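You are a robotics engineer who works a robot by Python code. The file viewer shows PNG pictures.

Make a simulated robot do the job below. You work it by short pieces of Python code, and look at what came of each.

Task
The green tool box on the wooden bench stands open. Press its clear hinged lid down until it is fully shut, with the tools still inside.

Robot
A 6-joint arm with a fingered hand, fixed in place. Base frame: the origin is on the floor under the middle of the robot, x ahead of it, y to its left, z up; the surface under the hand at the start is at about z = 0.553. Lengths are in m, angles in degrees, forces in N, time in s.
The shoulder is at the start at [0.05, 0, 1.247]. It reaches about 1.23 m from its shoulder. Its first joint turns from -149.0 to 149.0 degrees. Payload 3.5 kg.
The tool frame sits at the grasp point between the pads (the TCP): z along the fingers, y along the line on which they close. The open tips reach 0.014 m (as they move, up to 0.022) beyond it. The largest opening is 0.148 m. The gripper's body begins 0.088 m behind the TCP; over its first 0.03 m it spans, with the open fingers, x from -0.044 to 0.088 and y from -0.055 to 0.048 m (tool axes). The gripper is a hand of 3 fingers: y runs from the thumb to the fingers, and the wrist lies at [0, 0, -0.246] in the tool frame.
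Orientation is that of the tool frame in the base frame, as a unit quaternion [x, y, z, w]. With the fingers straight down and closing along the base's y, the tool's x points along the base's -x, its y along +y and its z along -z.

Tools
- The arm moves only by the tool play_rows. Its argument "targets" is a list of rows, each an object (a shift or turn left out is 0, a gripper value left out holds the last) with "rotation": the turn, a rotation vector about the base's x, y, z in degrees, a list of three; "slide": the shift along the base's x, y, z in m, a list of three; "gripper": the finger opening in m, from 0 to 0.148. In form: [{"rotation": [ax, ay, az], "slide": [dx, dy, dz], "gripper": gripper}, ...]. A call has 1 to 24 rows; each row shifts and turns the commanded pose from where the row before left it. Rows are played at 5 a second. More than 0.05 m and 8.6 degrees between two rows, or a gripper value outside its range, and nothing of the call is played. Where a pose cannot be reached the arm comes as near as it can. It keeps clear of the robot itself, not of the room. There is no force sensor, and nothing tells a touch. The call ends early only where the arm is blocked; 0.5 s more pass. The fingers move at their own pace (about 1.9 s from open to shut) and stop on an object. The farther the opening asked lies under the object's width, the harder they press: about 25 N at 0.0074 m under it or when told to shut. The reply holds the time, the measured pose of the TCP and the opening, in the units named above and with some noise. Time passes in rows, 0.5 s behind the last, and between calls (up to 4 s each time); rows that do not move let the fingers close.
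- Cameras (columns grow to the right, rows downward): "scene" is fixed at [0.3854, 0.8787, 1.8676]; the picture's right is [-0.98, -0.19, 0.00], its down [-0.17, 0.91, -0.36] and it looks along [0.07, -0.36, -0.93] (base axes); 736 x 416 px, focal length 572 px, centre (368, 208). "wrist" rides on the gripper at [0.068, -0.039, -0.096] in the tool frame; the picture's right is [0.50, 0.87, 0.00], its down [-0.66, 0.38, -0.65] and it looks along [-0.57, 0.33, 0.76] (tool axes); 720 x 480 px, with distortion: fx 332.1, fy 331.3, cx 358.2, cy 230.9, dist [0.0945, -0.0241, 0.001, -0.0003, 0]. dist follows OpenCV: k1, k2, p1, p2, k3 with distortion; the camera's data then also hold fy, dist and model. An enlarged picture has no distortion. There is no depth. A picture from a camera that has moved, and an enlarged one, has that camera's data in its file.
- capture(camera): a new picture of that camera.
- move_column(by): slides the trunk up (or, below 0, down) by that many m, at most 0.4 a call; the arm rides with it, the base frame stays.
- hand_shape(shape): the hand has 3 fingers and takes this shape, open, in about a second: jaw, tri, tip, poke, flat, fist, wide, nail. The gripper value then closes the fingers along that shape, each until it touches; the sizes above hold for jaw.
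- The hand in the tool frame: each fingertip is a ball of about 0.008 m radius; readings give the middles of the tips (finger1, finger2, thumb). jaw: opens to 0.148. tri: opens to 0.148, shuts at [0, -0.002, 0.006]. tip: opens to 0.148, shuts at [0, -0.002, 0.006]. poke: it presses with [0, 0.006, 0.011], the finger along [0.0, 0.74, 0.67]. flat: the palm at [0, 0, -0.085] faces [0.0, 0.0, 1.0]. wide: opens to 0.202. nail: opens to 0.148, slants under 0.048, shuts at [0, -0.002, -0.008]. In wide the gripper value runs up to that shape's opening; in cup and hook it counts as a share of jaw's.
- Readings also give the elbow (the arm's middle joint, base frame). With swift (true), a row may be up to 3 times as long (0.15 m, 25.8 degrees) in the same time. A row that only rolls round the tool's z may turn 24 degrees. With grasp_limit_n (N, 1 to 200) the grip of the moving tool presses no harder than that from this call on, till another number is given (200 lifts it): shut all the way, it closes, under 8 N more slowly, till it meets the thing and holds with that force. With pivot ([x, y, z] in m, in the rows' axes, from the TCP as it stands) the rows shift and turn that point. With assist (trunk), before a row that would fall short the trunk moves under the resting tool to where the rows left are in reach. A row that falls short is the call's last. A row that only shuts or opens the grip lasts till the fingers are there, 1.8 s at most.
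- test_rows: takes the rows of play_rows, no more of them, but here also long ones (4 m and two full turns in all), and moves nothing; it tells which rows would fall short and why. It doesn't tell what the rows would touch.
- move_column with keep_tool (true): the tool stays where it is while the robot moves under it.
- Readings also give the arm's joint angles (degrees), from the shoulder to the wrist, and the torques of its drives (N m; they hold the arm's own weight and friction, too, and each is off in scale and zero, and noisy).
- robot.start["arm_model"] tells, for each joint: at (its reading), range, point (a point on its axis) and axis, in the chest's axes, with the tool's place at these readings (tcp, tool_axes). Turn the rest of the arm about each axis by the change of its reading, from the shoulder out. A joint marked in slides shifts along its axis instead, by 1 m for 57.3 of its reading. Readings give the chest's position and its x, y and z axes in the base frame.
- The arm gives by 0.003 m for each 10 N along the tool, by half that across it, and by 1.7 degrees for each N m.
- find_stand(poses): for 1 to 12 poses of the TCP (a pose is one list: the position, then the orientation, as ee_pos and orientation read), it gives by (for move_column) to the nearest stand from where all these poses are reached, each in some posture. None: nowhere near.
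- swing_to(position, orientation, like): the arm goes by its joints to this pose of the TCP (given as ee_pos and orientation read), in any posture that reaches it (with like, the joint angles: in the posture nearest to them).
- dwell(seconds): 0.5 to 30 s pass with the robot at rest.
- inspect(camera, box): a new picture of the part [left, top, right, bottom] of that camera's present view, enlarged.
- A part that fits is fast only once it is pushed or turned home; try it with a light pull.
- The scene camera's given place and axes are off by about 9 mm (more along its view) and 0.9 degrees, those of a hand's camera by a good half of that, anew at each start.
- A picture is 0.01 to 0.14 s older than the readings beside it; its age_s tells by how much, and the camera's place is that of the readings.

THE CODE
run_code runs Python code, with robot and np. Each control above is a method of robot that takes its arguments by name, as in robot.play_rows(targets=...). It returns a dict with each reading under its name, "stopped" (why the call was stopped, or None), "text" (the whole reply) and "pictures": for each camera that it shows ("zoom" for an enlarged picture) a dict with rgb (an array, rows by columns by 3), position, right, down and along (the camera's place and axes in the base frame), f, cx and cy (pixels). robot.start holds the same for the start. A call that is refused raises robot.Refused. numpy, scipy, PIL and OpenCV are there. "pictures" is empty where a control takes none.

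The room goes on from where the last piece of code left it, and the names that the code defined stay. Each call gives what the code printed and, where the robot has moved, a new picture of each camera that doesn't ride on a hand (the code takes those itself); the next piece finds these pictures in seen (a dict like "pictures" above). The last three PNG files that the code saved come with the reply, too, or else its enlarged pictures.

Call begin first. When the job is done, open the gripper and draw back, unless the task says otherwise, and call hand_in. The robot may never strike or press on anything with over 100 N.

Request:
begin()

```text
The code runs in /workdir/runs/start0.
time: 0.0
ee_pos: [0.6418, 0.3581, 1.0013]
orientation: [0.0, 1.0, 0.001, 0.0]
opening: 0.1479
shape: jaw
fingertips: [[0.071, 0.0408, 0.0059], [-0.0716, 0.041, 0.006], [0.0003, -0.0826, 0.0062]]
joint angles: [-31.2, 0.0, 7.1, 7.4, 0.0, -90.0, -58.7]
joint torques: [0.07, -0.02, -0.09, 0.18, -0.02, -0.03, 0.01]
elbow: [0.5556, 0.3075, 1.2484]
trunk travel left (down, up): [-0.762, 0.208]
chest position: [-0.0002, -0.0007, 1.2463]
chest axes: [[1.0, -0.0002, 0.0], [0.0002, 1.0, -0.0001], [0.0, 0.0001, 1.0]]
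at 0 s; pictures: scene
```

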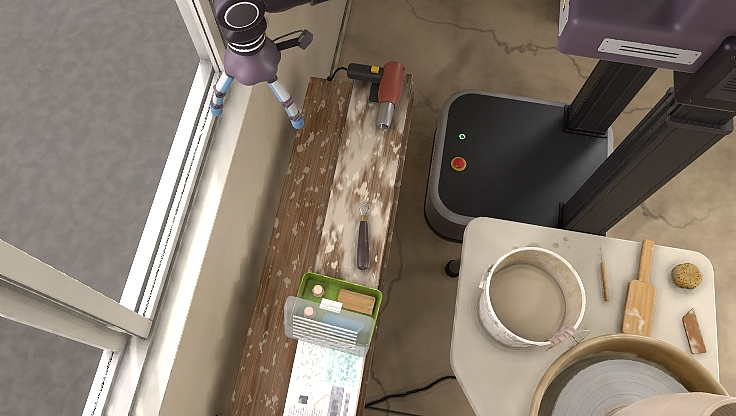

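```python
print(robot.start.keys())
print(robot.start['arm_model'])
s=robot.start['pictures']['scene']
print({k:v for k,v in s.items() if k!='rgb'})
r=robot.inspect(camera='scene',box=[260,250,410,380])
print(r['text'])
from PIL import Image
Image.fromarray(r['pictures']['zoom']['rgb']).save('z.png')
r=robot.capture(camera='wrist')
print(r['text'])
w=r['pictures']['wrist']
print({k:v for k,v in w.items() if k!='rgb'})
Image.fromarray(w['rgb']).save('w.png')
```

```text
dict_keys(['stopped', 'text', 'time', 'ee_pos', 'orientation', 'opening', 'shape', 'fingertips', 'joint angles', 'joint torques', 'elbow', 'trunk travel left (down, up)', 'chest position', 'chest axes', 'pictures', 'arm_model'])
{'at': [-31.25, 0.0, 7.06, 7.4, -0.01, -90.0, -58.74], 'range': [[-147.0, 147.0], [0.0, 0.0], [0.0, 16.0], [0.0, 16.0], [-164.0, 164.0], [-115.0, 115.0], [-172.0, 172.0]], 'point': [[0.05, -0.0001, -0.1099], [0.05, -0.0001, 0.0001], [0.429, 0.2298, 0.0001], [0.5565, 0.3071, 0.0001], [0.5565, 0.3071, 0.0001], [0.6419, 0.359, 0.0001], [0.642, 0.359, -0.0649]], 'axis': [[0.0, 0.0001, -1.0], [0.0, 0.0, 0.0], [0.8549, 0.5188, 0.0], [0.8549, 0.5188, 0.0], [0.8549, 0.5188, 0.0], [0.5188, -0.8549, 0.0001], [0.0001, -0.0001, -1.0]], 'slides': [False, False, True, True, False, False, False], 'tcp': [0.642, 0.359, -0.2456], 'tool_axes': [[-1.0, 0.0002, -0.0001], [0.0002, 1.0, -0.0001], [0.0001, -0.0001, -1.0]]}
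{'position': array([0.3854, 0.8787, 1.8676]), 'right': array([-0.9826, -0.1855,  0.    ]), 'down': array([-0.1727,  0.9149, -0.3648]), 'along': array([ 0.0677, -0.3585, -0.9311]), 'f': 571.5, 'cx': 368.0, 'cy': 208.0, 'age_s': 0.059}
3.20 times; it has an f, cx and cy of its own
taken
{'position': array([0.5747, 0.3205, 1.0963]), 'right': array([-0.4996,  0.8662, -0.0027]), 'down': array([0.654 , 0.3792, 0.6547]), 'along': array([ 0.568 ,  0.3254, -0.7559]), 'f': 332.1, 'cx': 358.2, 'cy': 230.9, 'fy': 331.3, 'dist': array([ 0.0945, -0.0241,  0.001 , -0.0003,  0.    ]), 'model': 'radial', 'age_s': 0.048}
at 0 s; pictures: z.png, w.png
```

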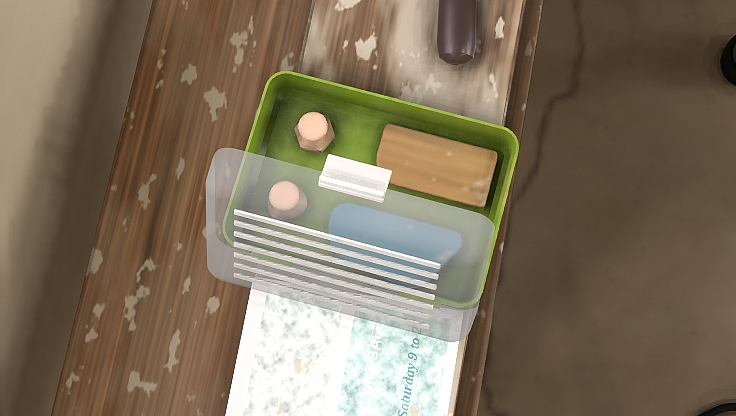

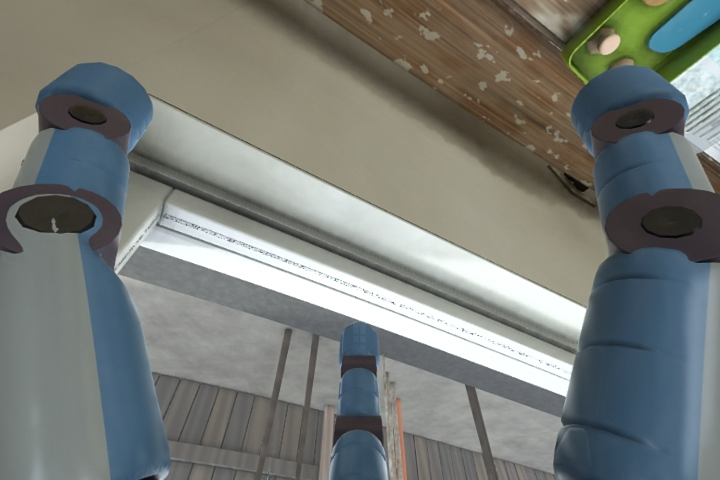

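```python
import cv2
from scipy.spatial.transform import Rotation as R
def ray(p,u,v):
    if 'dist' in p and p['dist'] is not None:
        K=np.array([[p['f'],0,p['cx']],[0,p.get('fy',p['f']),p['cy']],[0,0,1]])
        x,y=cv2.undistortPoints(np.array([[[u,v]]],float),K,np.array(p['dist'],float))[0,0]
    else:
        x=(u-p['cx'])/p['f'];y=(v-p['cy'])/p.get('fy',p['f'])
    d=np.array(p['along'])+x*np.array(p['right'])+y*np.array(p['down'])
    return np.array(p['position']),d/np.linalg.norm(d)
def atz(p,u,v,z):
    o,d=ray(p,u,v);return o+d*(z-o[2])/d[2]
def proj(p,X):
    q=np.atleast_2d(X)-p['position']
    c=np.stack([q@p['right'],q@p['down'],q@p['along']],1)
    K=np.array([[p['f'],0,p['cx']],[0,p.get('fy',p['f']),p['cy']],[0,0,1]])
    return cv2.projectPoints(c,np.zeros(3),np.zeros(3),K,np.array(p.get('dist',np.zeros(5)),float))[0][:,0]
def tri(*obs):
    A=np.zeros((3,3));b=np.zeros(3);rs=[ray(*o) for o in obs]
    for o,d in rs:
        M=np.eye(3)-np.outer(d,d);A+=M;b+=M@o
    X=np.linalg.solve(A,b)
    return X,[round(float(np.linalg.norm(np.cross(X-o,d))),4) for o,d in rs]
np.set_printoptions(precision=4,suppress=True)
z0=r_z=None
S0=robot.start['pictures']['scene']
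for n,(u,v) in dict(benchTL=(310,78),benchTR=(413,76),benchBL=(233,415),benchBR=(365,415),box1=(305,272),box2=(382,290),hand=(250,60)).items():
    print(n,atz(S0,u,v,0.553),atz(S0,u,v,0.6))
print(robot.test_rows(targets=[{'slide':[-0.1,0.1,0]},{'slide':[0,0,-0.05]},{'slide':[0,0,-0.1]}])['text'])
```

```text
benchTL [0.7058 0.0296 0.553 ] [0.6943 0.06   0.6   ]
benchTR [ 0.4323 -0.0285  0.553 ] [0.4306 0.0039 0.6   ]
benchBL [0.6787 0.8993 0.553 ] [0.6683 0.8986 0.6   ]
benchBR [0.3981 0.8464 0.553 ] [0.3977 0.8475 0.6   ]
box1 [0.5973 0.56   0.553 ] [0.5897 0.5714 0.6   ]
box2 [0.4106 0.5689 0.553 ] [0.4097 0.58   0.6   ]
hand [0.8808 0.0033 0.553 ] [0.8631 0.0346 0.6   ]
would fall short: row 2, 3 (row 2: the arm can't take that pose from this posture; short by 0.05 m and 0.0 degrees; the last pose is in reach with the trunk moved by -0.15 m; with assist the robot looks for a place from which the rows are in reach)
fingertips at the last pose, as now bent (base frame): [[0.471, 0.5, 0.846], [0.613, 0.5, 0.846], [0.542, 0.377, 0.846]]
at 0 s; pictures: scene
```

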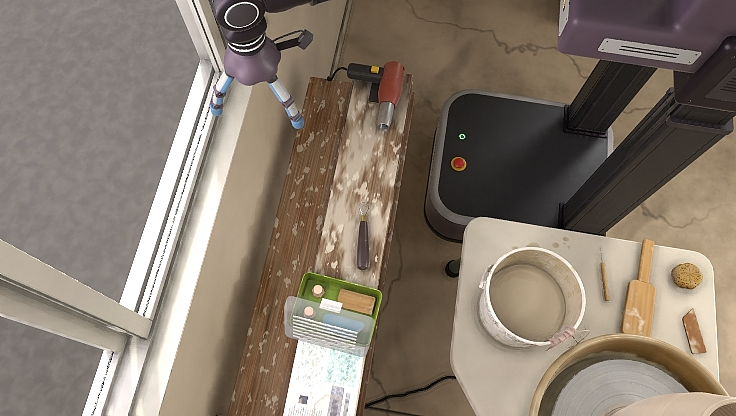

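```python
def state(r):
    print({k:r[k] for k in ['time','ee_pos','orientation','opening','joint angles','chest position','stopped'] if k in r})
    global last
    last=r
def go(slide=(0,0,0),rot=(0,0,0),step=0.03,astep=6,grip=None,**kw):
    slide=np.array(slide,float);rot=np.array(rot,float)
    n=int(max(1,np.ceil(np.linalg.norm(slide)/step),np.ceil(np.linalg.norm(rot)/astep)))
    rows=[dict(slide=(slide/n).tolist(),rotation=(rot/n).tolist()) for i in range(n)]
    if grip is not None:
        for x in rows:x['gripper']=grip
    for i in range(0,n,24):
        r=robot.play_rows(targets=rows[i:i+24],**kw)
        if r['stopped']:break
    state(r);return r
P={}
def cap(name,cam='wrist'):
    p=robot.capture(camera=cam)['pictures'][cam];P[name]=p
    Image.fromarray(p['rgb']).save(name+'.png');return p
def zoom(name,cam,box):
    p=robot.inspect(camera=cam,box=box)['pictures']['zoom'];P[name]=p
    Image.fromarray(p['rgb']).save(name+'.png');return p
r=go((-0.13,0.0,0),(0,0,60))
print(r['text'])
p=cap('w1');print({k:v for k,v in p.items() if k!='rgb'})
```

```text
{'time': 2.6, 'ee_pos': [0.5117, 0.3596, 1.0013], 'orientation': [-0.5, 0.866, -0.002, 0.001], 'opening': 0.1479, 'joint angles': [-38.0, 0.0, 4.0, 4.3, -0.2, -89.9, -112.0], 'chest position': [-0.0002, -0.0006, 1.2463], 'stopped': None}
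time: 2.6
ee_pos: [0.5117, 0.3596, 1.0013]
orientation: [-0.5, 0.866, -0.002, 0.001]
opening: 0.1479
shape: jaw
fingertips: [[0.071, 0.0408, 0.0059], [-0.0716, 0.041, 0.006], [0.0003, -0.0826, 0.0062]]
joint angles: [-38.0, 0.0, 4.0, 4.3, -0.2, -89.9, -112.0]
joint torques: [-0.19, -0.02, -0.29, -0.19, -0.01, -0.07, -0.04]
elbow: [0.4312, 0.2994, 1.2473]
joints allow a turn about the tool's z of: [280.0, -60.0]
trunk travel left (down, up): [-0.762, 0.208]
chest position: [-0.0002, -0.0006, 1.2463]
chest axes: [[1.0, 0.0, 0.0], [0.0, 1.0, -0.0001], [0.0, 0.0001, 1.0]]
{'position': array([0.5125, 0.2821, 1.0971]), 'right': array([-1.    , -0.0006, -0.0044]), 'down': array([-0.0034,  0.7579,  0.6523]), 'along': array([ 0.003 ,  0.6523, -0.7579]), 'f': 332.1, 'cx': 358.2, 'cy': 230.9, 'fy': 331.3, 'dist': array([ 0.0945, -0.0241,  0.001 , -0.0003,  0.    ]), 'model': 'radial', 'age_s': 0.024}
at 3 s; pictures: scene, w1.png
```

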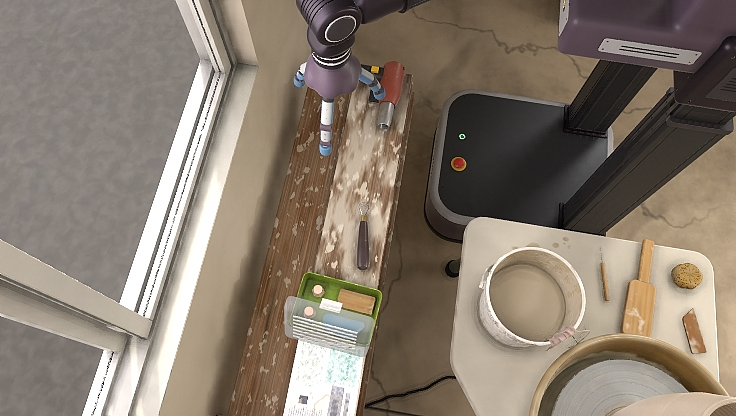

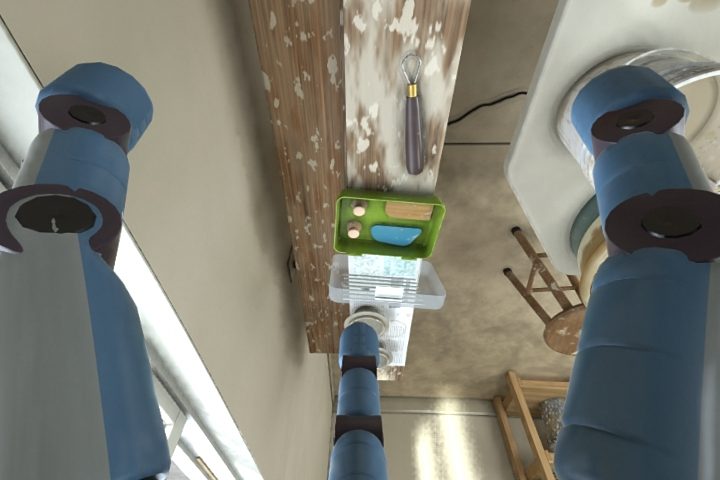

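```python
zoom('za','wrist',[300,175,480,335])
zoom('zs','scene',[270,260,400,370])
r=go((-0.10,0.08,0),(0,0,-15))
cap('w2')
```

```text
{'time': 4.2, 'ee_pos': [0.4119, 0.4391, 1.0013], 'orientation': [-0.384, 0.923, -0.002, -0.001], 'opening': 0.1479, 'joint angles': [-50.5, 0.0, 3.6, 3.9, -0.1, -90.1, -84.7], 'chest position': [-0.0002, -0.0008, 1.2463], 'stopped': None}
at 4 s; pictures: scene, za.png, zs.png, w2.png
```

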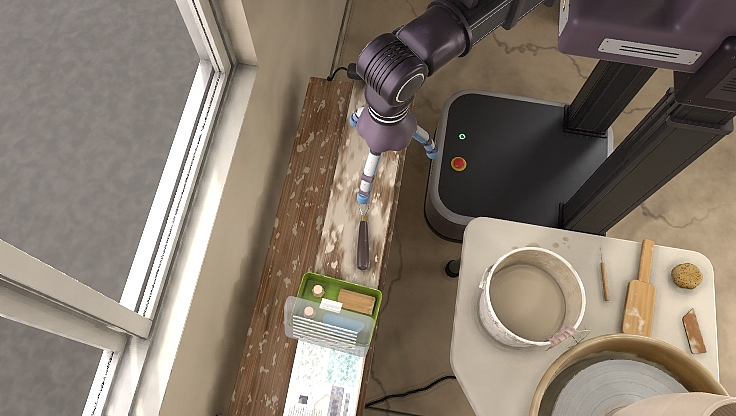

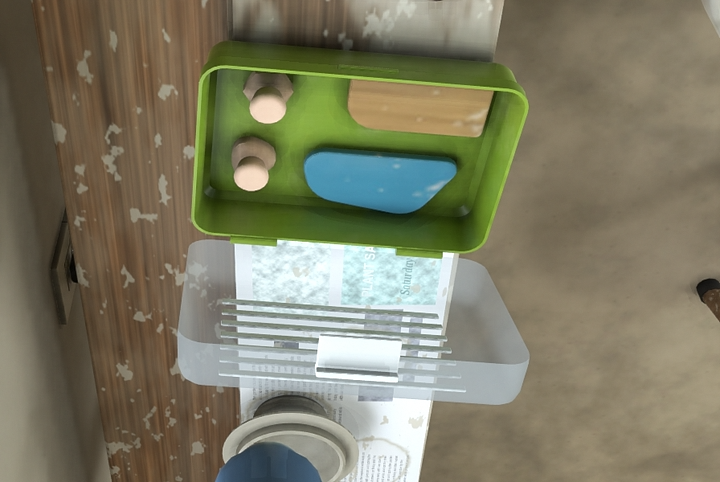

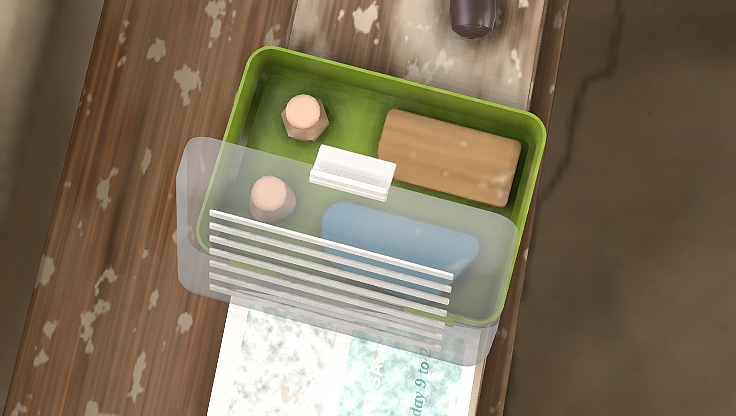

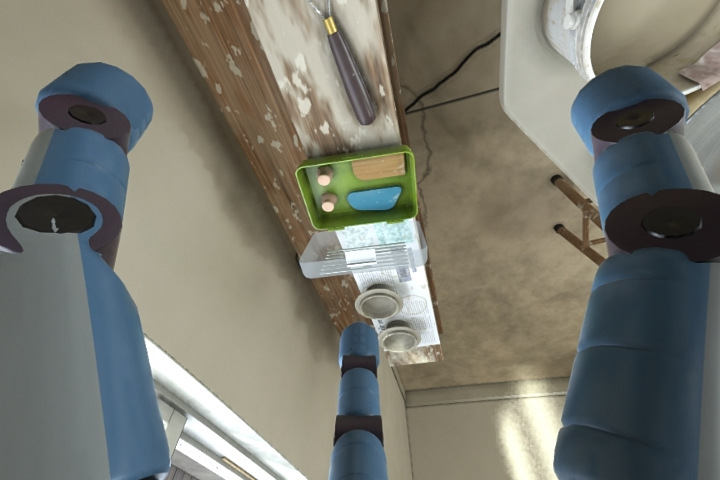

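```python
zoom('zb','wrist',[275,135,455,295])
for k in ['za','zb','zs']:
    print(k,{a:b for a,b in P[k].items() if a!='rgb'},P[k]['rgb'].shape)
```

```text
za {'position': array([0.5125, 0.2821, 1.0971]), 'right': array([-1.    , -0.0006, -0.0044]), 'down': array([-0.0034,  0.7579,  0.6523]), 'along': array([ 0.003 ,  0.6523, -0.7579]), 'f': 1006.3, 'cx': 265.4, 'cy': 169.1, 'age_s': 0.024} (482, 720, 3)
zb {'position': array([0.3932, 0.3639, 1.0967]), 'right': array([-0.9671,  0.2546, -0.001 ]), 'down': array([0.1922, 0.7325, 0.653 ]), 'along': array([ 0.167 ,  0.6312, -0.7574]), 'f': 1004.3, 'cx': 339.6, 'cy': 288.5, 'age_s': 0.023} (482, 720, 3)
zs {'position': array([0.3854, 0.8787, 1.8676]), 'right': array([-0.9826, -0.1855,  0.    ]), 'down': array([-0.1727,  0.9149, -0.3648]), 'along': array([ 0.0677, -0.3585, -0.9311]), 'f': 2161.2, 'cx': 492.8, 'cy': -196.7, 'age_s': 0.068} (416, 736, 3)
at 4 s; pictures: zb.png
```

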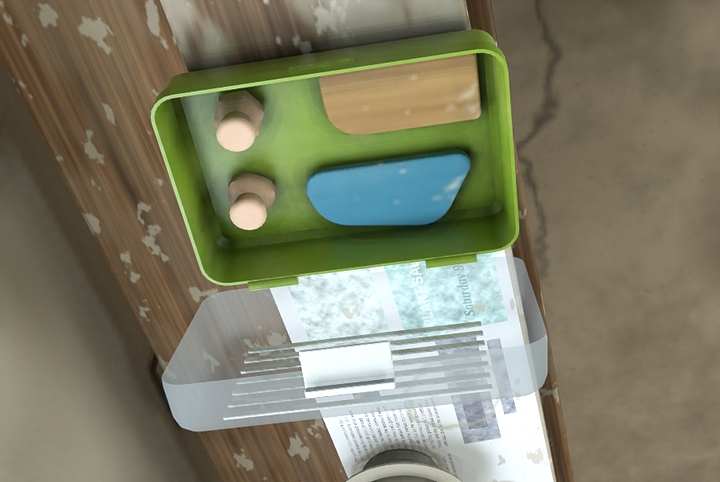

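```python
za,zb,zs=P['za'],P['zb'],P['zs']
pts={
'knob1':[(za,267,105),(zb,234,133),(zs,303,111)],
'knob2':[(za,251,175),(zb,248,213),(zs,268,192)],
'hingeL_l':[(za,231,241),(zb,249,288)],
'hingeL_r':[(za,276,245),(zb,298,283)],
'hingeR_l':[(za,396,254),(zb,427,267)],
'hingeR_r':[(za,443,257),(zb,477,261)],
'latch_tipL':[(za,319,336),(zb,299,351),(zs,322,145)],
'latch_tipR':[(za,402,341),(zb,390,342),(zs,396,164)],
'latch_backL':[(za,315,376),(zb,306,396),(zs,309,181)],
'latch_backR':[(za,398,381),(zb,395,388),(zs,387,201)],
'rimFL':[(za,203,72),(zb,156,103),(zs,256,49)],
'rimFR':[(za,525,93),(zb,502,54),(zs,543,119)],
'rimBL':[(za,195,231),(zb,208,280),(zs,199,248)],
'rimBR':[(za,481,248),(zb,514,243),(zs,494,322)],
}
for k,o in pts.items():
    print(k,*tri(*o[:2]), *(tri(*o) if len(o)>2 else []))
```

```text
knob1 [0.5138 0.6119 0.6618] [0.0008, 0.0008] [0.525  0.6175 0.6546] [0.0116, 0.0084, 0.0199]
knob2 [0.5227 0.6614 0.6622] [0.0004, 0.0004] [0.5339 0.667  0.6561] [0.0113, 0.0088, 0.02]
hingeL_l [0.5346 0.7022 0.6746] [0.0003, 0.0003]
hingeL_r [0.5079 0.7074 0.6725] [0.0002, 0.0002]
hingeR_l [0.4362 0.7128 0.6743] [0.0002, 0.0002]
hingeR_r [0.4088 0.7123 0.6777] [0.0006, 0.0006]
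latch_tipL [0.488  0.6532 0.7864] [0.0006, 0.0006] [0.4976 0.6598 0.7812] [0.0097, 0.008, 0.0174]
latch_tipR [0.4485 0.6571 0.7865] [0.0001, 0.0001] [0.4577 0.6616 0.7835] [0.0098, 0.0086, 0.0183]
latch_backL [0.4897 0.671  0.7962] [0.0005, 0.0005] [0.4994 0.6804 0.7891] [0.0101, 0.0074, 0.0172]
latch_backR [0.4503 0.6728 0.7983] [0.0002, 0.0002] [0.4589 0.6822 0.7914] [0.0101, 0.0071, 0.0171]
rimFL [0.5464 0.5871 0.663 ] [0.0013, 0.0013] [0.5579 0.5897 0.6595] [0.0106, 0.0105, 0.0207]
rimFR [0.3765 0.6011 0.6647] [0.0008, 0.0008] [0.3886 0.5968 0.6742] [0.01, 0.0113, 0.021]
rimBL [0.5547 0.6908 0.6764] [0.0009, 0.0009] [0.5673 0.7055 0.6607] [0.0107, 0.0068, 0.0167]
rimBR [0.3877 0.704  0.6786] [0.0009, 0.0009] [0.3964 0.712  0.6716] [0.0112, 0.0084, 0.0195]
at 4 s; pictures: none, as the robot has not moved
```

```python
S={}
def snap(name):
    p=cap(name); p['ee']=np.array(last['ee_pos']);p['q']=np.array(last['orientation']);p['tips']=np.array(last['fingertips'])
    s=robot.capture(camera='scene')['pictures']['scene'];s['ee']=p['ee'];s['q']=p['q'];s['tips']=p['tips'];S[name]=s
snap('w2')
go((-0.05,0.12,0),(0,0,-45)); snap('w3')
go((0.04,0.13,0),(0,0,-35)); snap('w4')
```

```text
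{'time': 6.3, 'ee_pos': [0.3629, 0.56, 1.0012], 'orientation': [0.002, 1.0, 0.001, 0.001], 'opening': 0.1479, 'joint angles': [-60.8, 0.0, 5.6, 5.9, 0.0, -89.9, -29.0], 'chest position': [-0.0002, -0.0007, 1.2463], 'stopped': None}
{'time': 8.1, 'ee_pos': [0.4032, 0.6894, 1.0024], 'orientation': [0.301, 0.954, -0.001, 0.0], 'opening': 0.1479, 'joint angles': [-62.8, 0.0, 9.4, 9.7, 0.1, -90.1, 7.8], 'chest position': [-0.0003, -0.0006, 1.2463], 'stopped': None}
at 8 s; pictures: scene, w2.png, w3.png, w4.png
```

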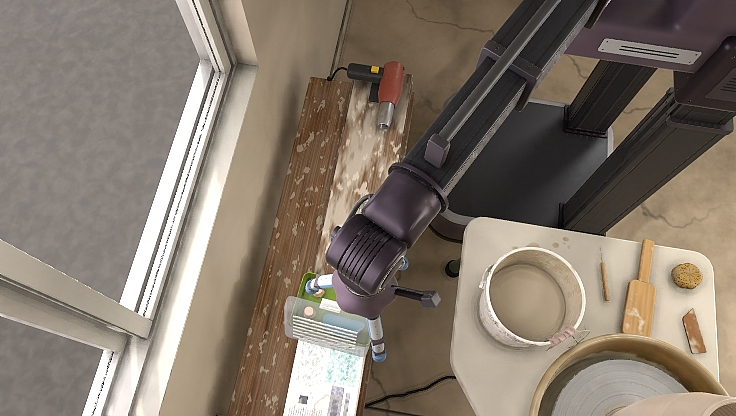

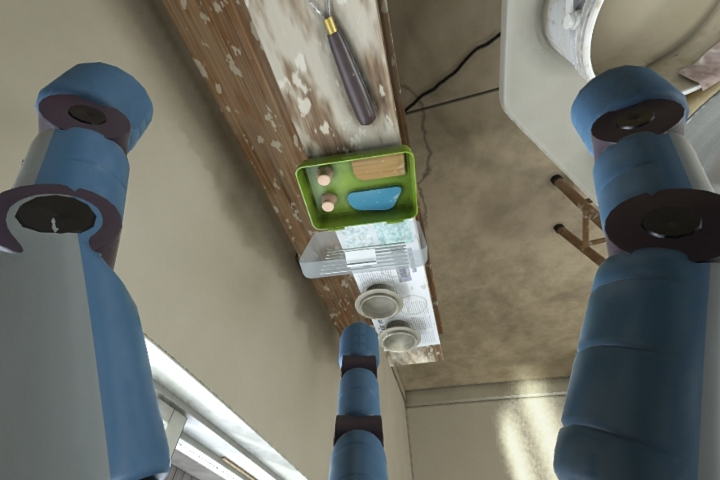

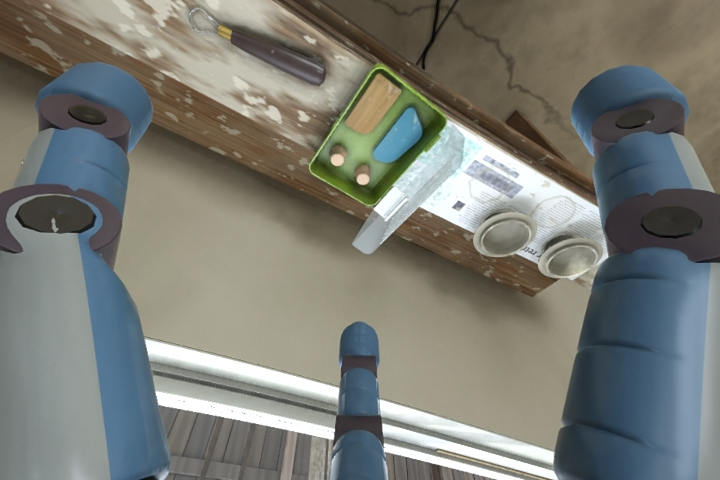

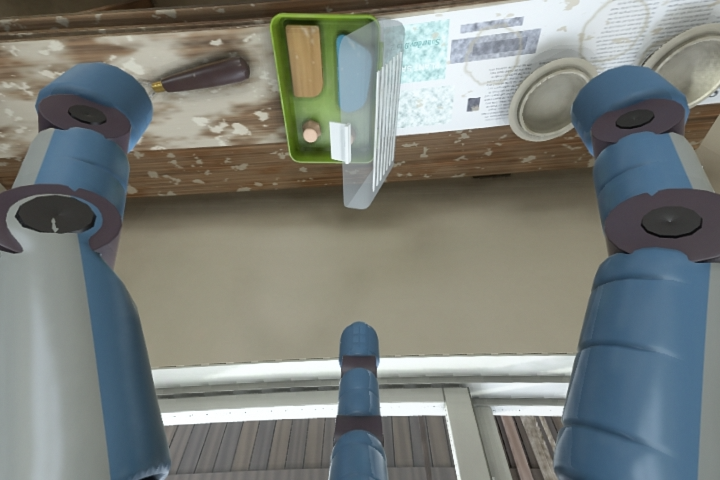

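```python
zoom('z4','wrist',[215,5,485,215])
go((-0.04,-0.13,0),(0,0,35)); snap('w3b'); zoom('z3','wrist',[265,55,515,265])
go((0.20,-0.10,0),(0,0,75)); snap('w5'); zoom('z5','wrist',[255,105,475,305])
```

```text
{'time': 9.8, 'ee_pos': [0.362, 0.5592, 1.0018], 'orientation': [-0.001, 1.0, 0.002, 0.001], 'opening': 0.1479, 'joint angles': [-60.8, 0.0, 5.6, 5.8, 0.1, -89.7, -29.3], 'chest position': [-0.0003, -0.0006, 1.2463], 'stopped': None}
{'time': 13.1, 'ee_pos': [0.5625, 0.4598, 1.0022], 'orientation': [-0.609, 0.793, 0.0, 0.001], 'opening': 0.1479, 'joint angles': [-41.9, 0.0, 7.0, 7.2, 0.0, -89.8, -123.3], 'chest position': [-0.0002, -0.0006, 1.2463], 'stopped': None}
at 13 s; pictures: scene, z3.png, w5.png, z5.png
```

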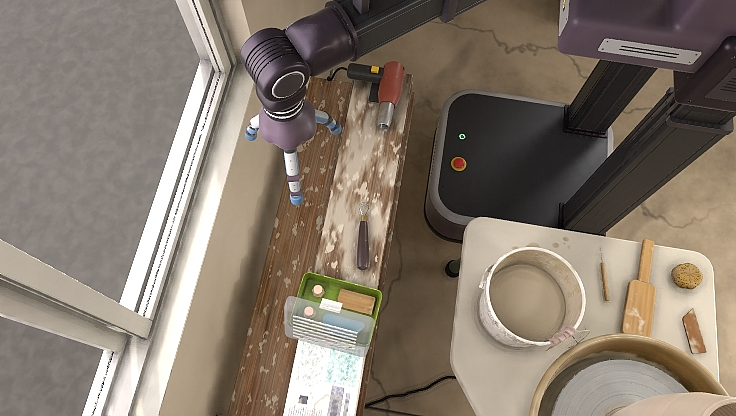

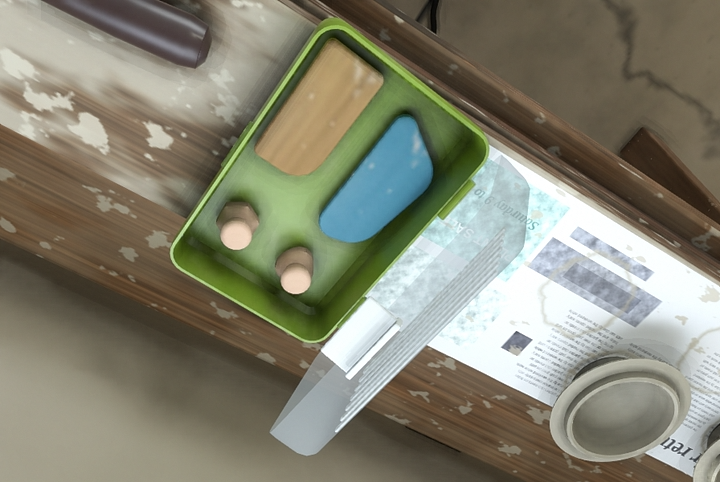

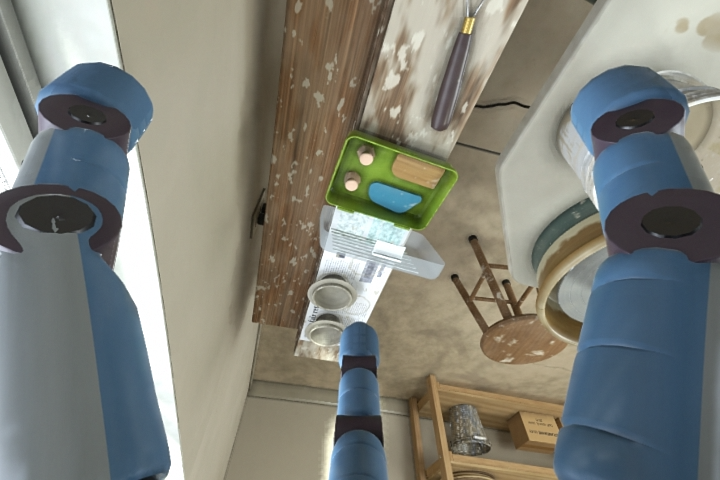

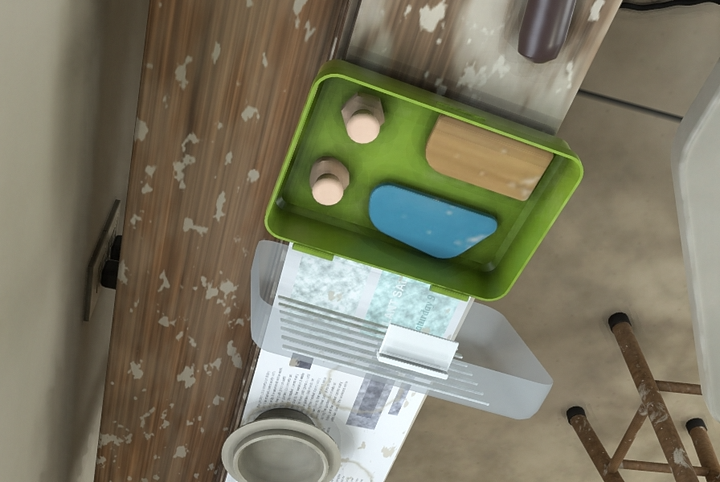

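```python
Image.fromarray(P['z4']['rgb']).save('z4.png')
from scipy.optimize import least_squares
sift=cv2.SIFT_create(contrastThreshold=0.02)
names=['w1','w2','w3','w4','w5','za','zb','z3','z4','z5']
# mask of fingers in raw wrist pictures
mask=np.full((480,720),255,np.uint8)
cv2.fillPoly(mask,[np.array([[30,90],[80,55],[130,65],[160,110],[135,160],[120,270],[150,320],[180,480],[0,480],[0,180],[30,135]]),
 np.array([[565,100],[610,58],[660,65],[695,105],[690,135],[720,190],[720,480],[548,480],[565,330],[598,255],[588,160]]),
 np.array([[335,330],[360,315],[384,335],[392,480],[324,480]])],0)
F={}
for n in names:
    g=cv2.cvtColor(P[n]['rgb'],cv2.COLOR_RGB2GRAY)
    F[n]=sift.detectAndCompute(g,mask if n[0]=='w' else None)
bf=cv2.BFMatcher()
M=[]
for i,a in enumerate(names):
    for b in names[i+1:]:
        if np.linalg.norm(P[a]['position']-P[b]['position'])<0.03: continue
        c=0
        for m,n2 in bf.knnMatch(F[a][1],F[b][1],k=2):
            if m.distance<0.72*n2.distance:
                ua=F[a][0][m.queryIdx].pt;ub=F[b][0][m.trainIdx].pt
                X,e=tri((P[a],*ua),(P[b],*ub))
                if e[0]<0.008 and -0.1<X[2]<0.95 and np.linalg.norm(X[:2]-[0.5,0.6])<1.0:
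                    M.append((a,ua,b,ub,X,e[0]));c+=1
        print(a,b,c,end='; ')
print(len(M),np.median([m[5] for m in M]))
```

```text
w1 w2 110; w1 w3 71; w1 w4 46; w1 w5 128; w1 zb 24; w1 z3 28; w1 z4 41; w1 z5 52; w2 w3 76; w2 w4 56; w2 w5 103; w2 za 28; w2 z3 41; w2 z4 44; w2 z5 46; w3 w4 123; w3 w5 50; w3 za 15; w3 zb 20; w3 z4 72; w3 z5 25; w4 w5 41; w4 za 29; w4 zb 37; w4 z3 102; w4 z5 34; w5 za 49; w5 zb 36; w5 z3 41; w5 z4 30; za zb 176; za z3 51; za z4 83; za z5 274; zb z3 114; zb z4 122; zb z5 187; z3 z4 254; z3 z5 78; z4 z5 108; 3045 0.0016
at 13 s; pictures: z4.png
```

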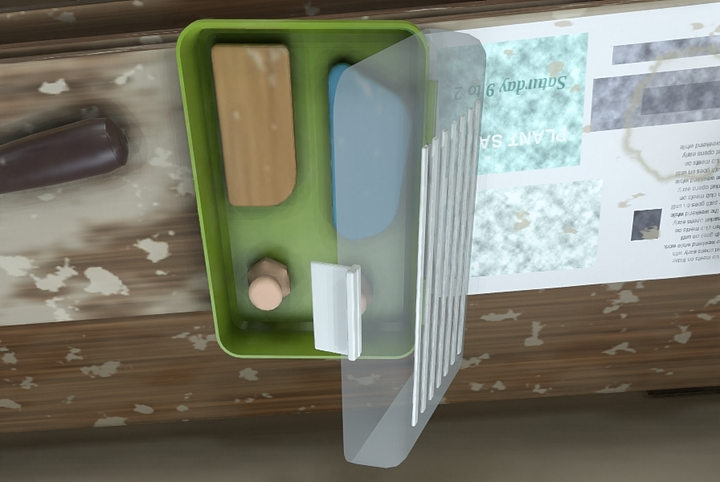

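```python
def Rc(p): return np.stack([p['right'],p['down'],p['along']],1)
def corr(p,x):
    q=dict(p);Rm=Rc(p);Rn=Rm@R.from_rotvec(x[:3]).as_matrix()
    q['position']=p['position']+Rm@x[3:6];q['right'],q['down'],q['along']=Rn.T
    return q
A0=np.array([Rc(P[m[0]]).T@ray(P[m[0]],*m[1])[1] for m in M]);B0=np.array([Rc(P[m[2]]).T@ray(P[m[2]],*m[3])[1] for m in M])
RA=np.array([Rc(P[m[0]]) for m in M]);RB=np.array([Rc(P[m[2]]) for m in M])
OA=np.array([P[m[0]]['position'] for m in M]);OB=np.array([P[m[2]]['position'] for m in M])
def res(x):
    Q=R.from_rotvec(x[:3]).as_matrix()
    da=np.einsum('nij,nj->ni',RA,A0@Q.T);db=np.einsum('nij,nj->ni',RB,B0@Q.T)
    oa=OA+RA@x[3:];ob=OB+RB@x[3:]
    n=np.cross(da,db);n/=np.linalg.norm(n,axis=1)[:,None]
    return np.r_[((oa-ob)*n).sum(1)/0.001/6,x[:3]/0.008,x[3:]/0.004]
sol=least_squares(res,np.zeros(6),loss='soft_l1',f_scale=0.3)
XW=sol.x;print(np.degrees(XW[:3]),XW[3:],np.median(np.abs(res(XW*0)))*6,np.median(np.abs(res(XW)))*6)
def C(n): return corr(P[n],XW)
XS=np.array([tri((C(m[0]),*m[1]),(C(m[2]),*m[3]))[0] for m in M])
sel=(XS[:,0]>0.3)&(XS[:,0]<0.75)&(XS[:,2]>0.45)
h,e=np.histogram(XS[sel,2],np.arange(0.45,0.85,0.005))
print([(round(a,3),b) for a,b in zip(e,h) if b>5])
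pts={
'knob1':[('za',267,105),('zb',234,133),('z3',235,234),('z4',265,293),('z5',363,127)],
'knob2':[('za',251,175),('zb',248,213),('z3',295,279),('z5',328,190)],
'hingeL_l':[('za',231,241),('zb',249,288),('z5',293,248)],
'hingeL_r':[('za',276,245),('zb',298,283),('z5',333,260)],
'hingeR_l':[('za',396,254),('zb',427,267),('z3',446,219),('z5',429,289)],
'hingeR_r':[('za',443,257),('zb',477,261),('z3',475,184),('z5',468,301)],
'latch_tipL':[('za',319,336),('zb',299,351),('z3',321,351),('z4',315,349),('z5',390,324)],
'latch_tipR':[('za',402,341),('zb',390,342),('z3',368,297),('z4',311,262),('z5',458,343)],
'latch_backL':[('za',315,376),('zb',306,396),('z3',350,379),('z4',356,360),('z5',377,359)],
'latch_backR':[('za',398,381),('zb',395,388),('z3',400,326),('z4',356,265),('z5',447,378)],
'rimFL':[('za',203,72),('zb',156,103),('z3',172,258),('z4',223,352),('z5',322,74)],
'rimFR':[('za',525,93),('zb',502,54),('z3',330,24),('z4',182,26),('z5',581,163)],
'rimBL':[('za',195,231),('zb',208,280),('z3',315,341),('z5',266,231)],
'rimBR':[('za',481,248),('zb',514,243),('z3',488,148),('z4',423,26),('z5',499,298)],
}
for k,o in pts.items():
    print(k,*tri(*[(C(n),u,v) for n,u,v in o]))
```

```text
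[ 0.6722  0.0433 -0.5757] [-0.0032 -0.0005 -0.0003] 3.200298462316325 0.6006188093404629
[(np.float64(0.545), np.int64(14)), (np.float64(0.55), np.int64(403)), (np.float64(0.555), np.int64(565)), (np.float64(0.56), np.int64(13)), (np.float64(0.625), np.int64(136)), (np.float64(0.63), np.int64(1423)), (np.float64(0.635), np.int64(89)), (np.float64(0.64), np.int64(184)), (np.float64(0.645), np.int64(30)), (np.float64(0.65), np.int64(13)), (np.float64(0.655), np.int64(16)), (np.float64(0.66), np.int64(16)), (np.float64(0.665), np.int64(18)), (np.float64(0.67), np.int64(10))]
knob1 [0.5161 0.6077 0.6558] [0.0008, 0.0012, 0.0007, 0.0002, 0.0007]
knob2 [0.5249 0.6572 0.6557] [0.0005, 0.0008, 0.0006, 0.0005]
hingeL_l [0.5369 0.699  0.6677] [0.0004, 0.0002, 0.0004]
hingeL_r [0.5095 0.7012 0.6684] [0.0008, 0.0004, 0.0006]
hingeR_l [0.4375 0.7119 0.663 ] [0.0001, 0.0008, 0.0005, 0.0006]
hingeR_r [0.4096 0.7108 0.6672] [0.0006, 0.001, 0.0005, 0.0006]
latch_tipL [0.4895 0.6502 0.7809] [0.0008, 0.0005, 0.0009, 0.0006, 0.0005]
latch_tipR [0.4502 0.6532 0.7811] [0.0003, 0.0004, 0.0006, 0.0003, 0.0004]
latch_backL [0.4912 0.6684 0.7902] [0.0006, 0.0002, 0.0008, 0.0005, 0.0002]
latch_backR [0.451  0.6719 0.79  ] [0.0005, 0.0015, 0.0007, 0.0019, 0.0004]
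rimFL [0.548  0.5787 0.6639] [0.0023, 0.0012, 0.0017, 0.0017, 0.0006]
rimFR [0.3797 0.5925 0.6621] [0.0005, 0.0018, 0.0008, 0.0011, 0.0009]
rimBL [0.5574 0.6923 0.6641] [0.0016, 0.002, 0.0022, 0.0012]
rimBR [0.3882 0.7051 0.6644] [0.001, 0.0013, 0.0012, 0.0013, 0.0005]
at 13 s; pictures: none, as the robot has not moved
```

```python
def rrect(w,d0,d1,r=0.012,n=6):
    o=[]
    for cx,cy,a0 in [(w-r,d1-r,0),(-w+r,d1-r,90),(-w+r,d0+r,180),(w-r,d0+r,270)]:
        for a in np.radians(np.linspace(a0,a0+90,n)): o.append((cx+r*np.cos(a),cy+r*np.sin(a)))
    return np.array(o+o[:1])
G=dict(H=np.array([0.4735,0.7050,0.6655]),yaw=-4.6,w=0.088,d0=0.003,d1=0.123,t=0.022,th=70)
def frames(G,th=None):
    th=np.radians(G['th'] if th is None else th);y=np.radians(G['yaw'])
    u=np.array([np.cos(y),np.sin(y),0]);f=np.array([np.sin(y),-np.cos(y),0]);z=np.array([0,0,1.])
    return u,f,np.cos(th)*f+np.sin(th)*z,-np.sin(th)*f+np.cos(th)*z
def overlay(p,G,th=None,sc=1):
    im=np.ascontiguousarray(cv2.resize(p['rgb'],None,fx=sc,fy=sc,interpolation=cv2.INTER_CUBIC))
    u,f,a,n=frames(G,th);rr=rrect(G['w'],G['d0'],G['d1'])
    for X,c in [(G['H']+rr[:,:1]*u+rr[:,1:]*f+[0,0,-0.0015],(255,0,0)),(G['H']+rr[:,:1]*u+rr[:,1:]*a-0.0015*n,(255,0,255)),(G['H']+rr[:,:1]*u+rr[:,1:]*a+G['t']*n,(0,0,255))]:
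        cv2.polylines(im,[((proj(p,X)+0.5)*sc*16-8).astype(np.int32)],False,c,1,cv2.LINE_AA,4)
    return im
def grid(ims,name):
    while len(ims)%2: ims.append(ims[0]*0)
    h=max(i.shape[0] for i in ims);w=max(i.shape[1] for i in ims)
    ims=[np.pad(i,((0,h-i.shape[0]),(0,w-i.shape[1]),(0,0))) for i in ims]
    Image.fromarray(np.vstack([np.hstack(ims[i:i+2]) for i in range(0,len(ims),2)])).save(name)
grid([overlay(C(n),G) for n in ['za','z3','z4','z5']],'ov.png')
```

```text
at 13 s; pictures: ov.png
```

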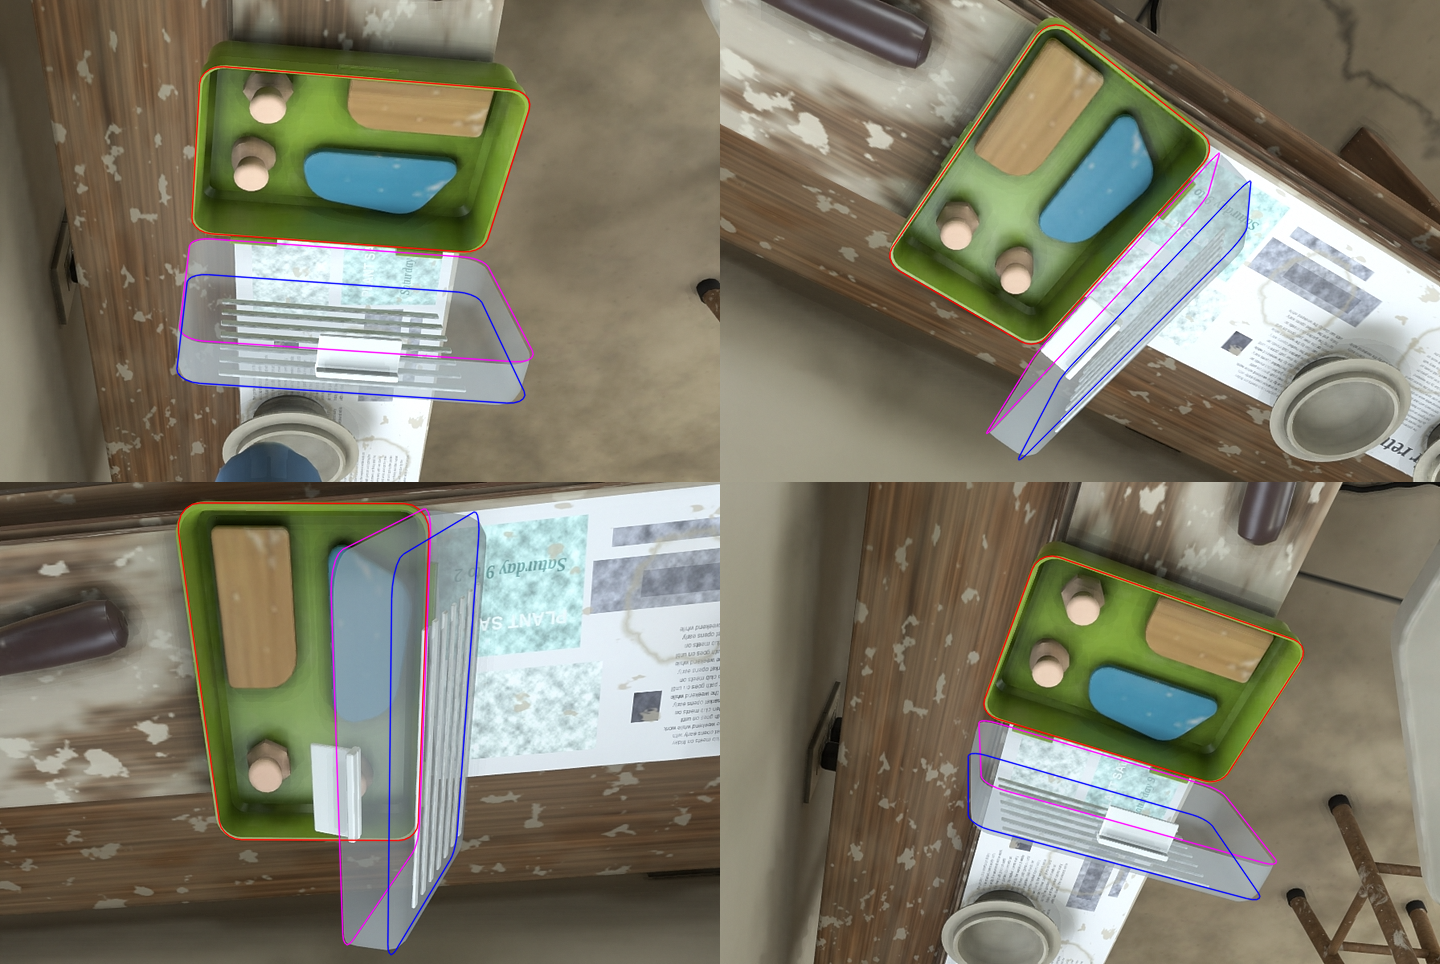

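```python
G['th']=71;G['t']=0.024
go((-0.07,0.0,0),(0,0,-75))
r=robot.hand_shape(shape='poke');print(r['text']);last=r
snap('wp')
zoom('zp','scene',[240,60,440,240])
```

```text
{'time': 16.2, 'ee_pos': [0.4936, 0.4585, 1.0024], 'orientation': [0.0, 1.0, -0.002, -0.001], 'opening': 0.1479, 'joint angles': [-46.1, 0.0, 5.6, 5.8, -0.2, -90.1, -44.0], 'chest position': [-0.0002, -0.0006, 1.2463], 'stopped': None}
time: 17.8
ee_pos: [0.4935, 0.4586, 1.0024]
orientation: [-0.001, 1.0, -0.002, -0.001]
opening: 0.0002
shape: poke
fingertips: [[0.0143, 0.0084, -0.0287], [-0.0135, 0.0075, -0.0301], [-0.0002, 0.0034, 0.0046]]
joint angles: [-46.1, 0.0, 5.6, 5.8, -0.2, -90.1, -44.1]
joint torques: [-0.1, -0.01, -0.08, 0.22, 0.01, -0.05, 0.0]
elbow: [0.4239, 0.3872, 1.247]
trunk travel left (down, up): [-0.762, 0.208]
chest position: [-0.0002, -0.0006, 1.2463]
chest axes: [[1.0, 0.0, 0.0], [0.0, 1.0, -0.0001], [0.0, 0.0001, 1.0]]
at 18 s; pictures: scene, wp.png, zp.png
```

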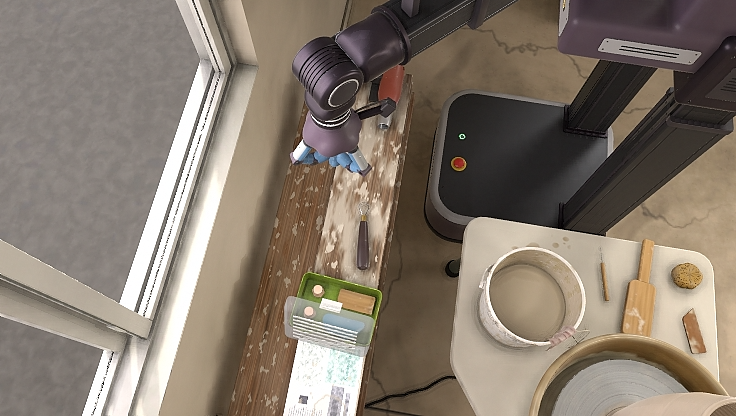

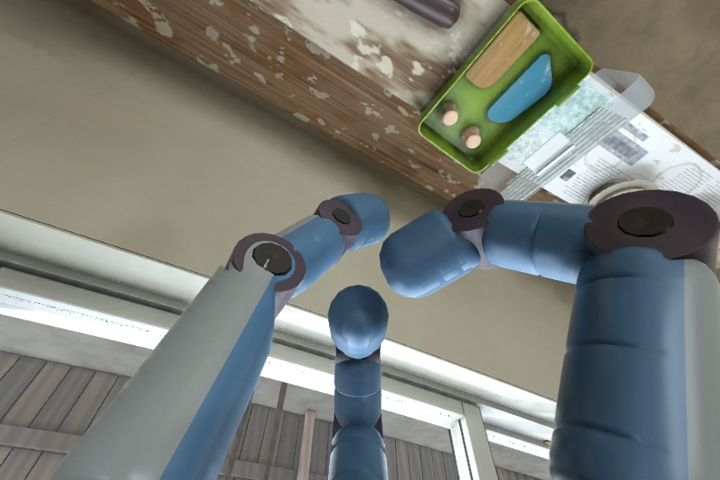

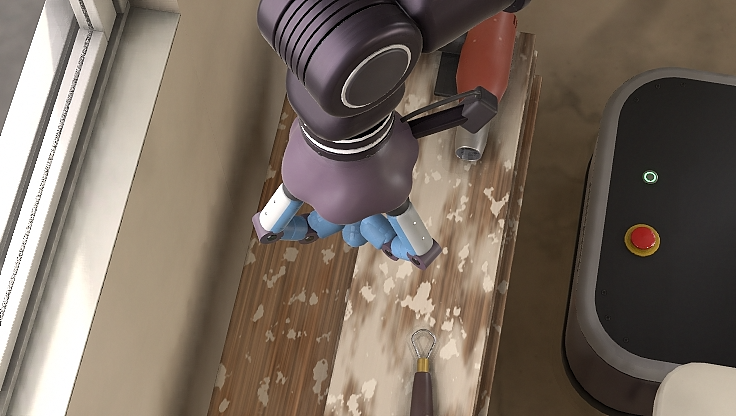

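```python
r=robot.hand_shape(shape='flat');print(r['text']);last=r
snap('wf')
zoom('zp','scene',[240,60,440,240])
print(robot.test_rows(targets=[{'slide':[0,0,-0.004]}])['text'])
```

```text
time: 18.7
ee_pos: [0.4935, 0.4586, 1.0024]
orientation: [-0.001, 1.0, -0.002, -0.001]
opening: 0.142
shape: flat
fingertips: [[0.0124, 0.0115, 0.0136], [-0.0157, 0.0076, 0.0132], [-0.0001, 0.032, -0.0095]]
joint angles: [-46.1, 0.0, 5.6, 5.8, -0.2, -90.2, -44.1]
joint torques: [0.23, -0.01, -0.31, 0.07, 0.02, 0.0, 0.0]
elbow: [0.4239, 0.3872, 1.247]
trunk travel left (down, up): [-0.762, 0.208]
chest position: [-0.0003, -0.0006, 1.2463]
chest axes: [[1.0, 0.0, 0.0], [0.0, 1.0, -0.0001], [0.0, 0.0001, 1.0]]
would fall short: row 1 (row 1: the arm can't take that pose from this posture; short by 0.004 m and 0.0 degrees; no clear posture reaches the last pose from here; with assist the robot looks for a place from which the rows are in reach)
fingertips at the last pose, as now bent (base frame): [[0.479, 0.471, 0.984], [0.507, 0.467, 0.984], [0.492, 0.491, 1.007]]
at 19 s; pictures: scene, wf.png, zp.png
```

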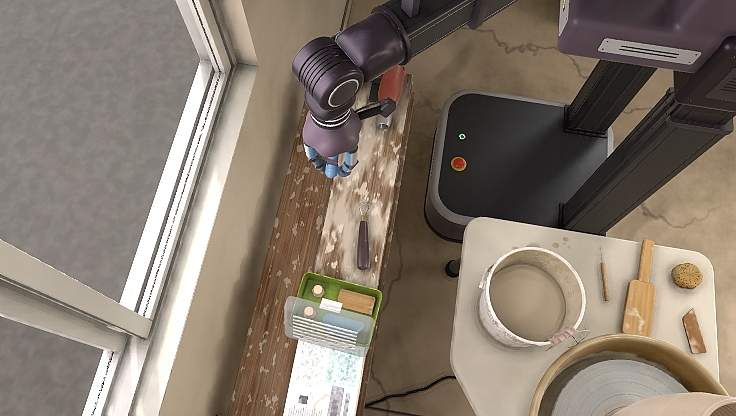

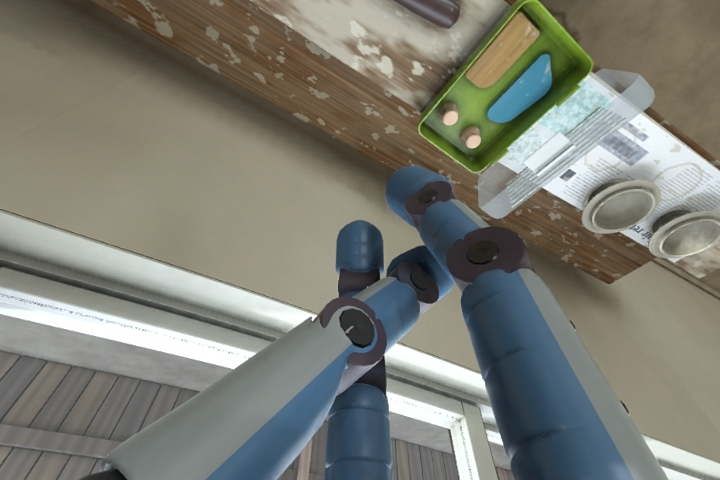

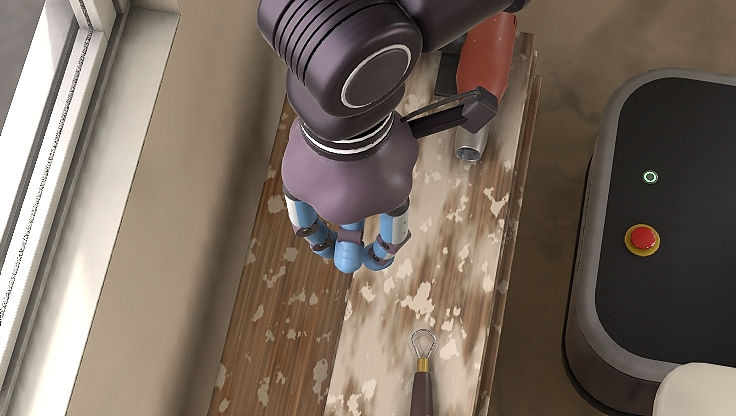

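```python
r=robot.dwell(seconds=1.5);print(r['fingertips'],r['opening']);last=r
snap('wf')
```

```text
[[0.0127, 0.0124, 0.0152], [-0.0148, 0.0079, 0.0144], [0.0, 0.0339, -0.0109]] 0.0
at 20 s; pictures: scene, wf.png
```

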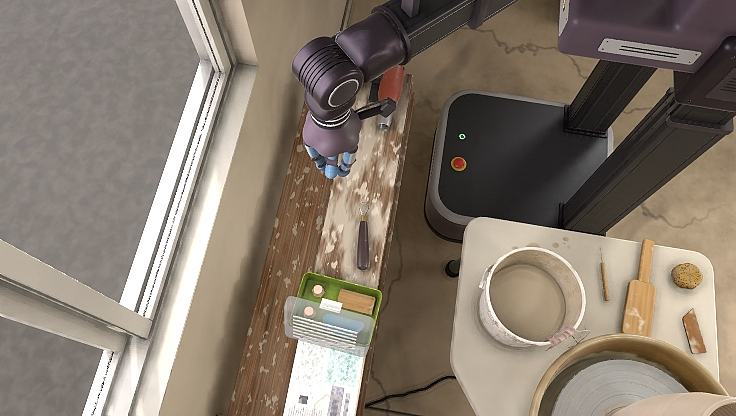

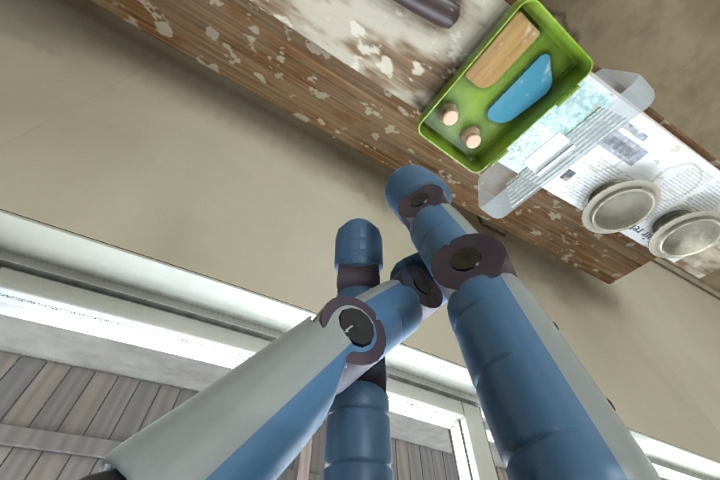

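```python
def lidc(X,th=None):
    u,f,a,n=frames(G,th);d=X-G['H'];return np.array([d@u,d@a,d@n])
for k,o in {'rib1L':[('z4',415,424),('zb',224,418),('za',219,375)],'rib1R':[('z4',425,147),('zb',490,389),('za',465,391)],
            'pot1':[('z3',621,413),('z5',283,463)]}.items():
    X,e=tri(*[(C(n),u,v) for n,u,v in o]);print(k,X,e,lidc(X))
for k in ['latch_tipL','latch_tipR','latch_backL','latch_backR']:
    X,e=tri(*[(C(n),u,v) for n,u,v in pts[k]]);print(k,lidc(X))
u,f,a,n=frames(G)
for px in [(425,147),(432,139),(441,131),(449,124),(458,116),(466,108)]:
    o,d=ray(C('z4'),*px);t=((G['H']+0.026*n-o)@n)/(d@n);print(lidc(o+t*d))
Rt=R.from_euler('z',G['yaw'],degrees=True)*R.from_quat([0,1,0,0])
TIP=np.array([-0.001,0.010,0.015])
def ball(th,s=0.108,nn=0.034,uu=0.0):
    u,f,a,n=frames(G,th);return G['H']+s*a+nn*n+uu*u
def tcp_for(B): return B-Rt.apply(TIP)
for th in [90,80,71,50,25,0]:
    print(th,ball(th),tcp_for(ball(th)))
print(robot.find_stand(poses=[list(tcp_for(ball(80)))+list(Rt.as_quat())])['text'])
```

```text
rib1L [0.5388 0.6919 0.7717] [0.0006, 0.0002, 0.0006] [0.0662 0.1029 0.0272]
rib1R [0.4125 0.702  0.7722] [0.0009, 0.0009, 0.0002] [-0.0605  0.1034  0.0272]
pot1 [0.4936 0.9173 0.6685] [0.0009, 0.0009] [ 0.003  -0.0666  0.2026]
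latch_tipL [ 0.0204  0.1265 -0.0129]
latch_tipR [-0.0191  0.1268 -0.013 ]
latch_backL [0.0206 0.1293 0.0074]
latch_backR [-0.0198  0.129   0.0076]
[-0.0604  0.0999  0.026 ]
[-0.061   0.0904  0.026 ]
[-0.061   0.0774  0.026 ]
[-0.0609  0.0652  0.026 ]
[-0.0608  0.0506  0.026 ]
[-0.0611  0.0369  0.026 ]
90 [0.4762 0.7389 0.7735] [0.4744 0.729  0.7885]
80 [0.4747 0.7197 0.7778] [0.4729 0.7098 0.7928]
71 [0.4733 0.702  0.7787] [0.4715 0.6921 0.7937]
50 [0.47   0.6618 0.7701] [0.4682 0.6519 0.7851]
25 [0.4668 0.6218 0.742 ] [0.465  0.6119 0.757 ]
0 [0.4648 0.5973 0.6995] [0.463  0.5875 0.7145]
by: None
at 20 s; pictures: scene
```

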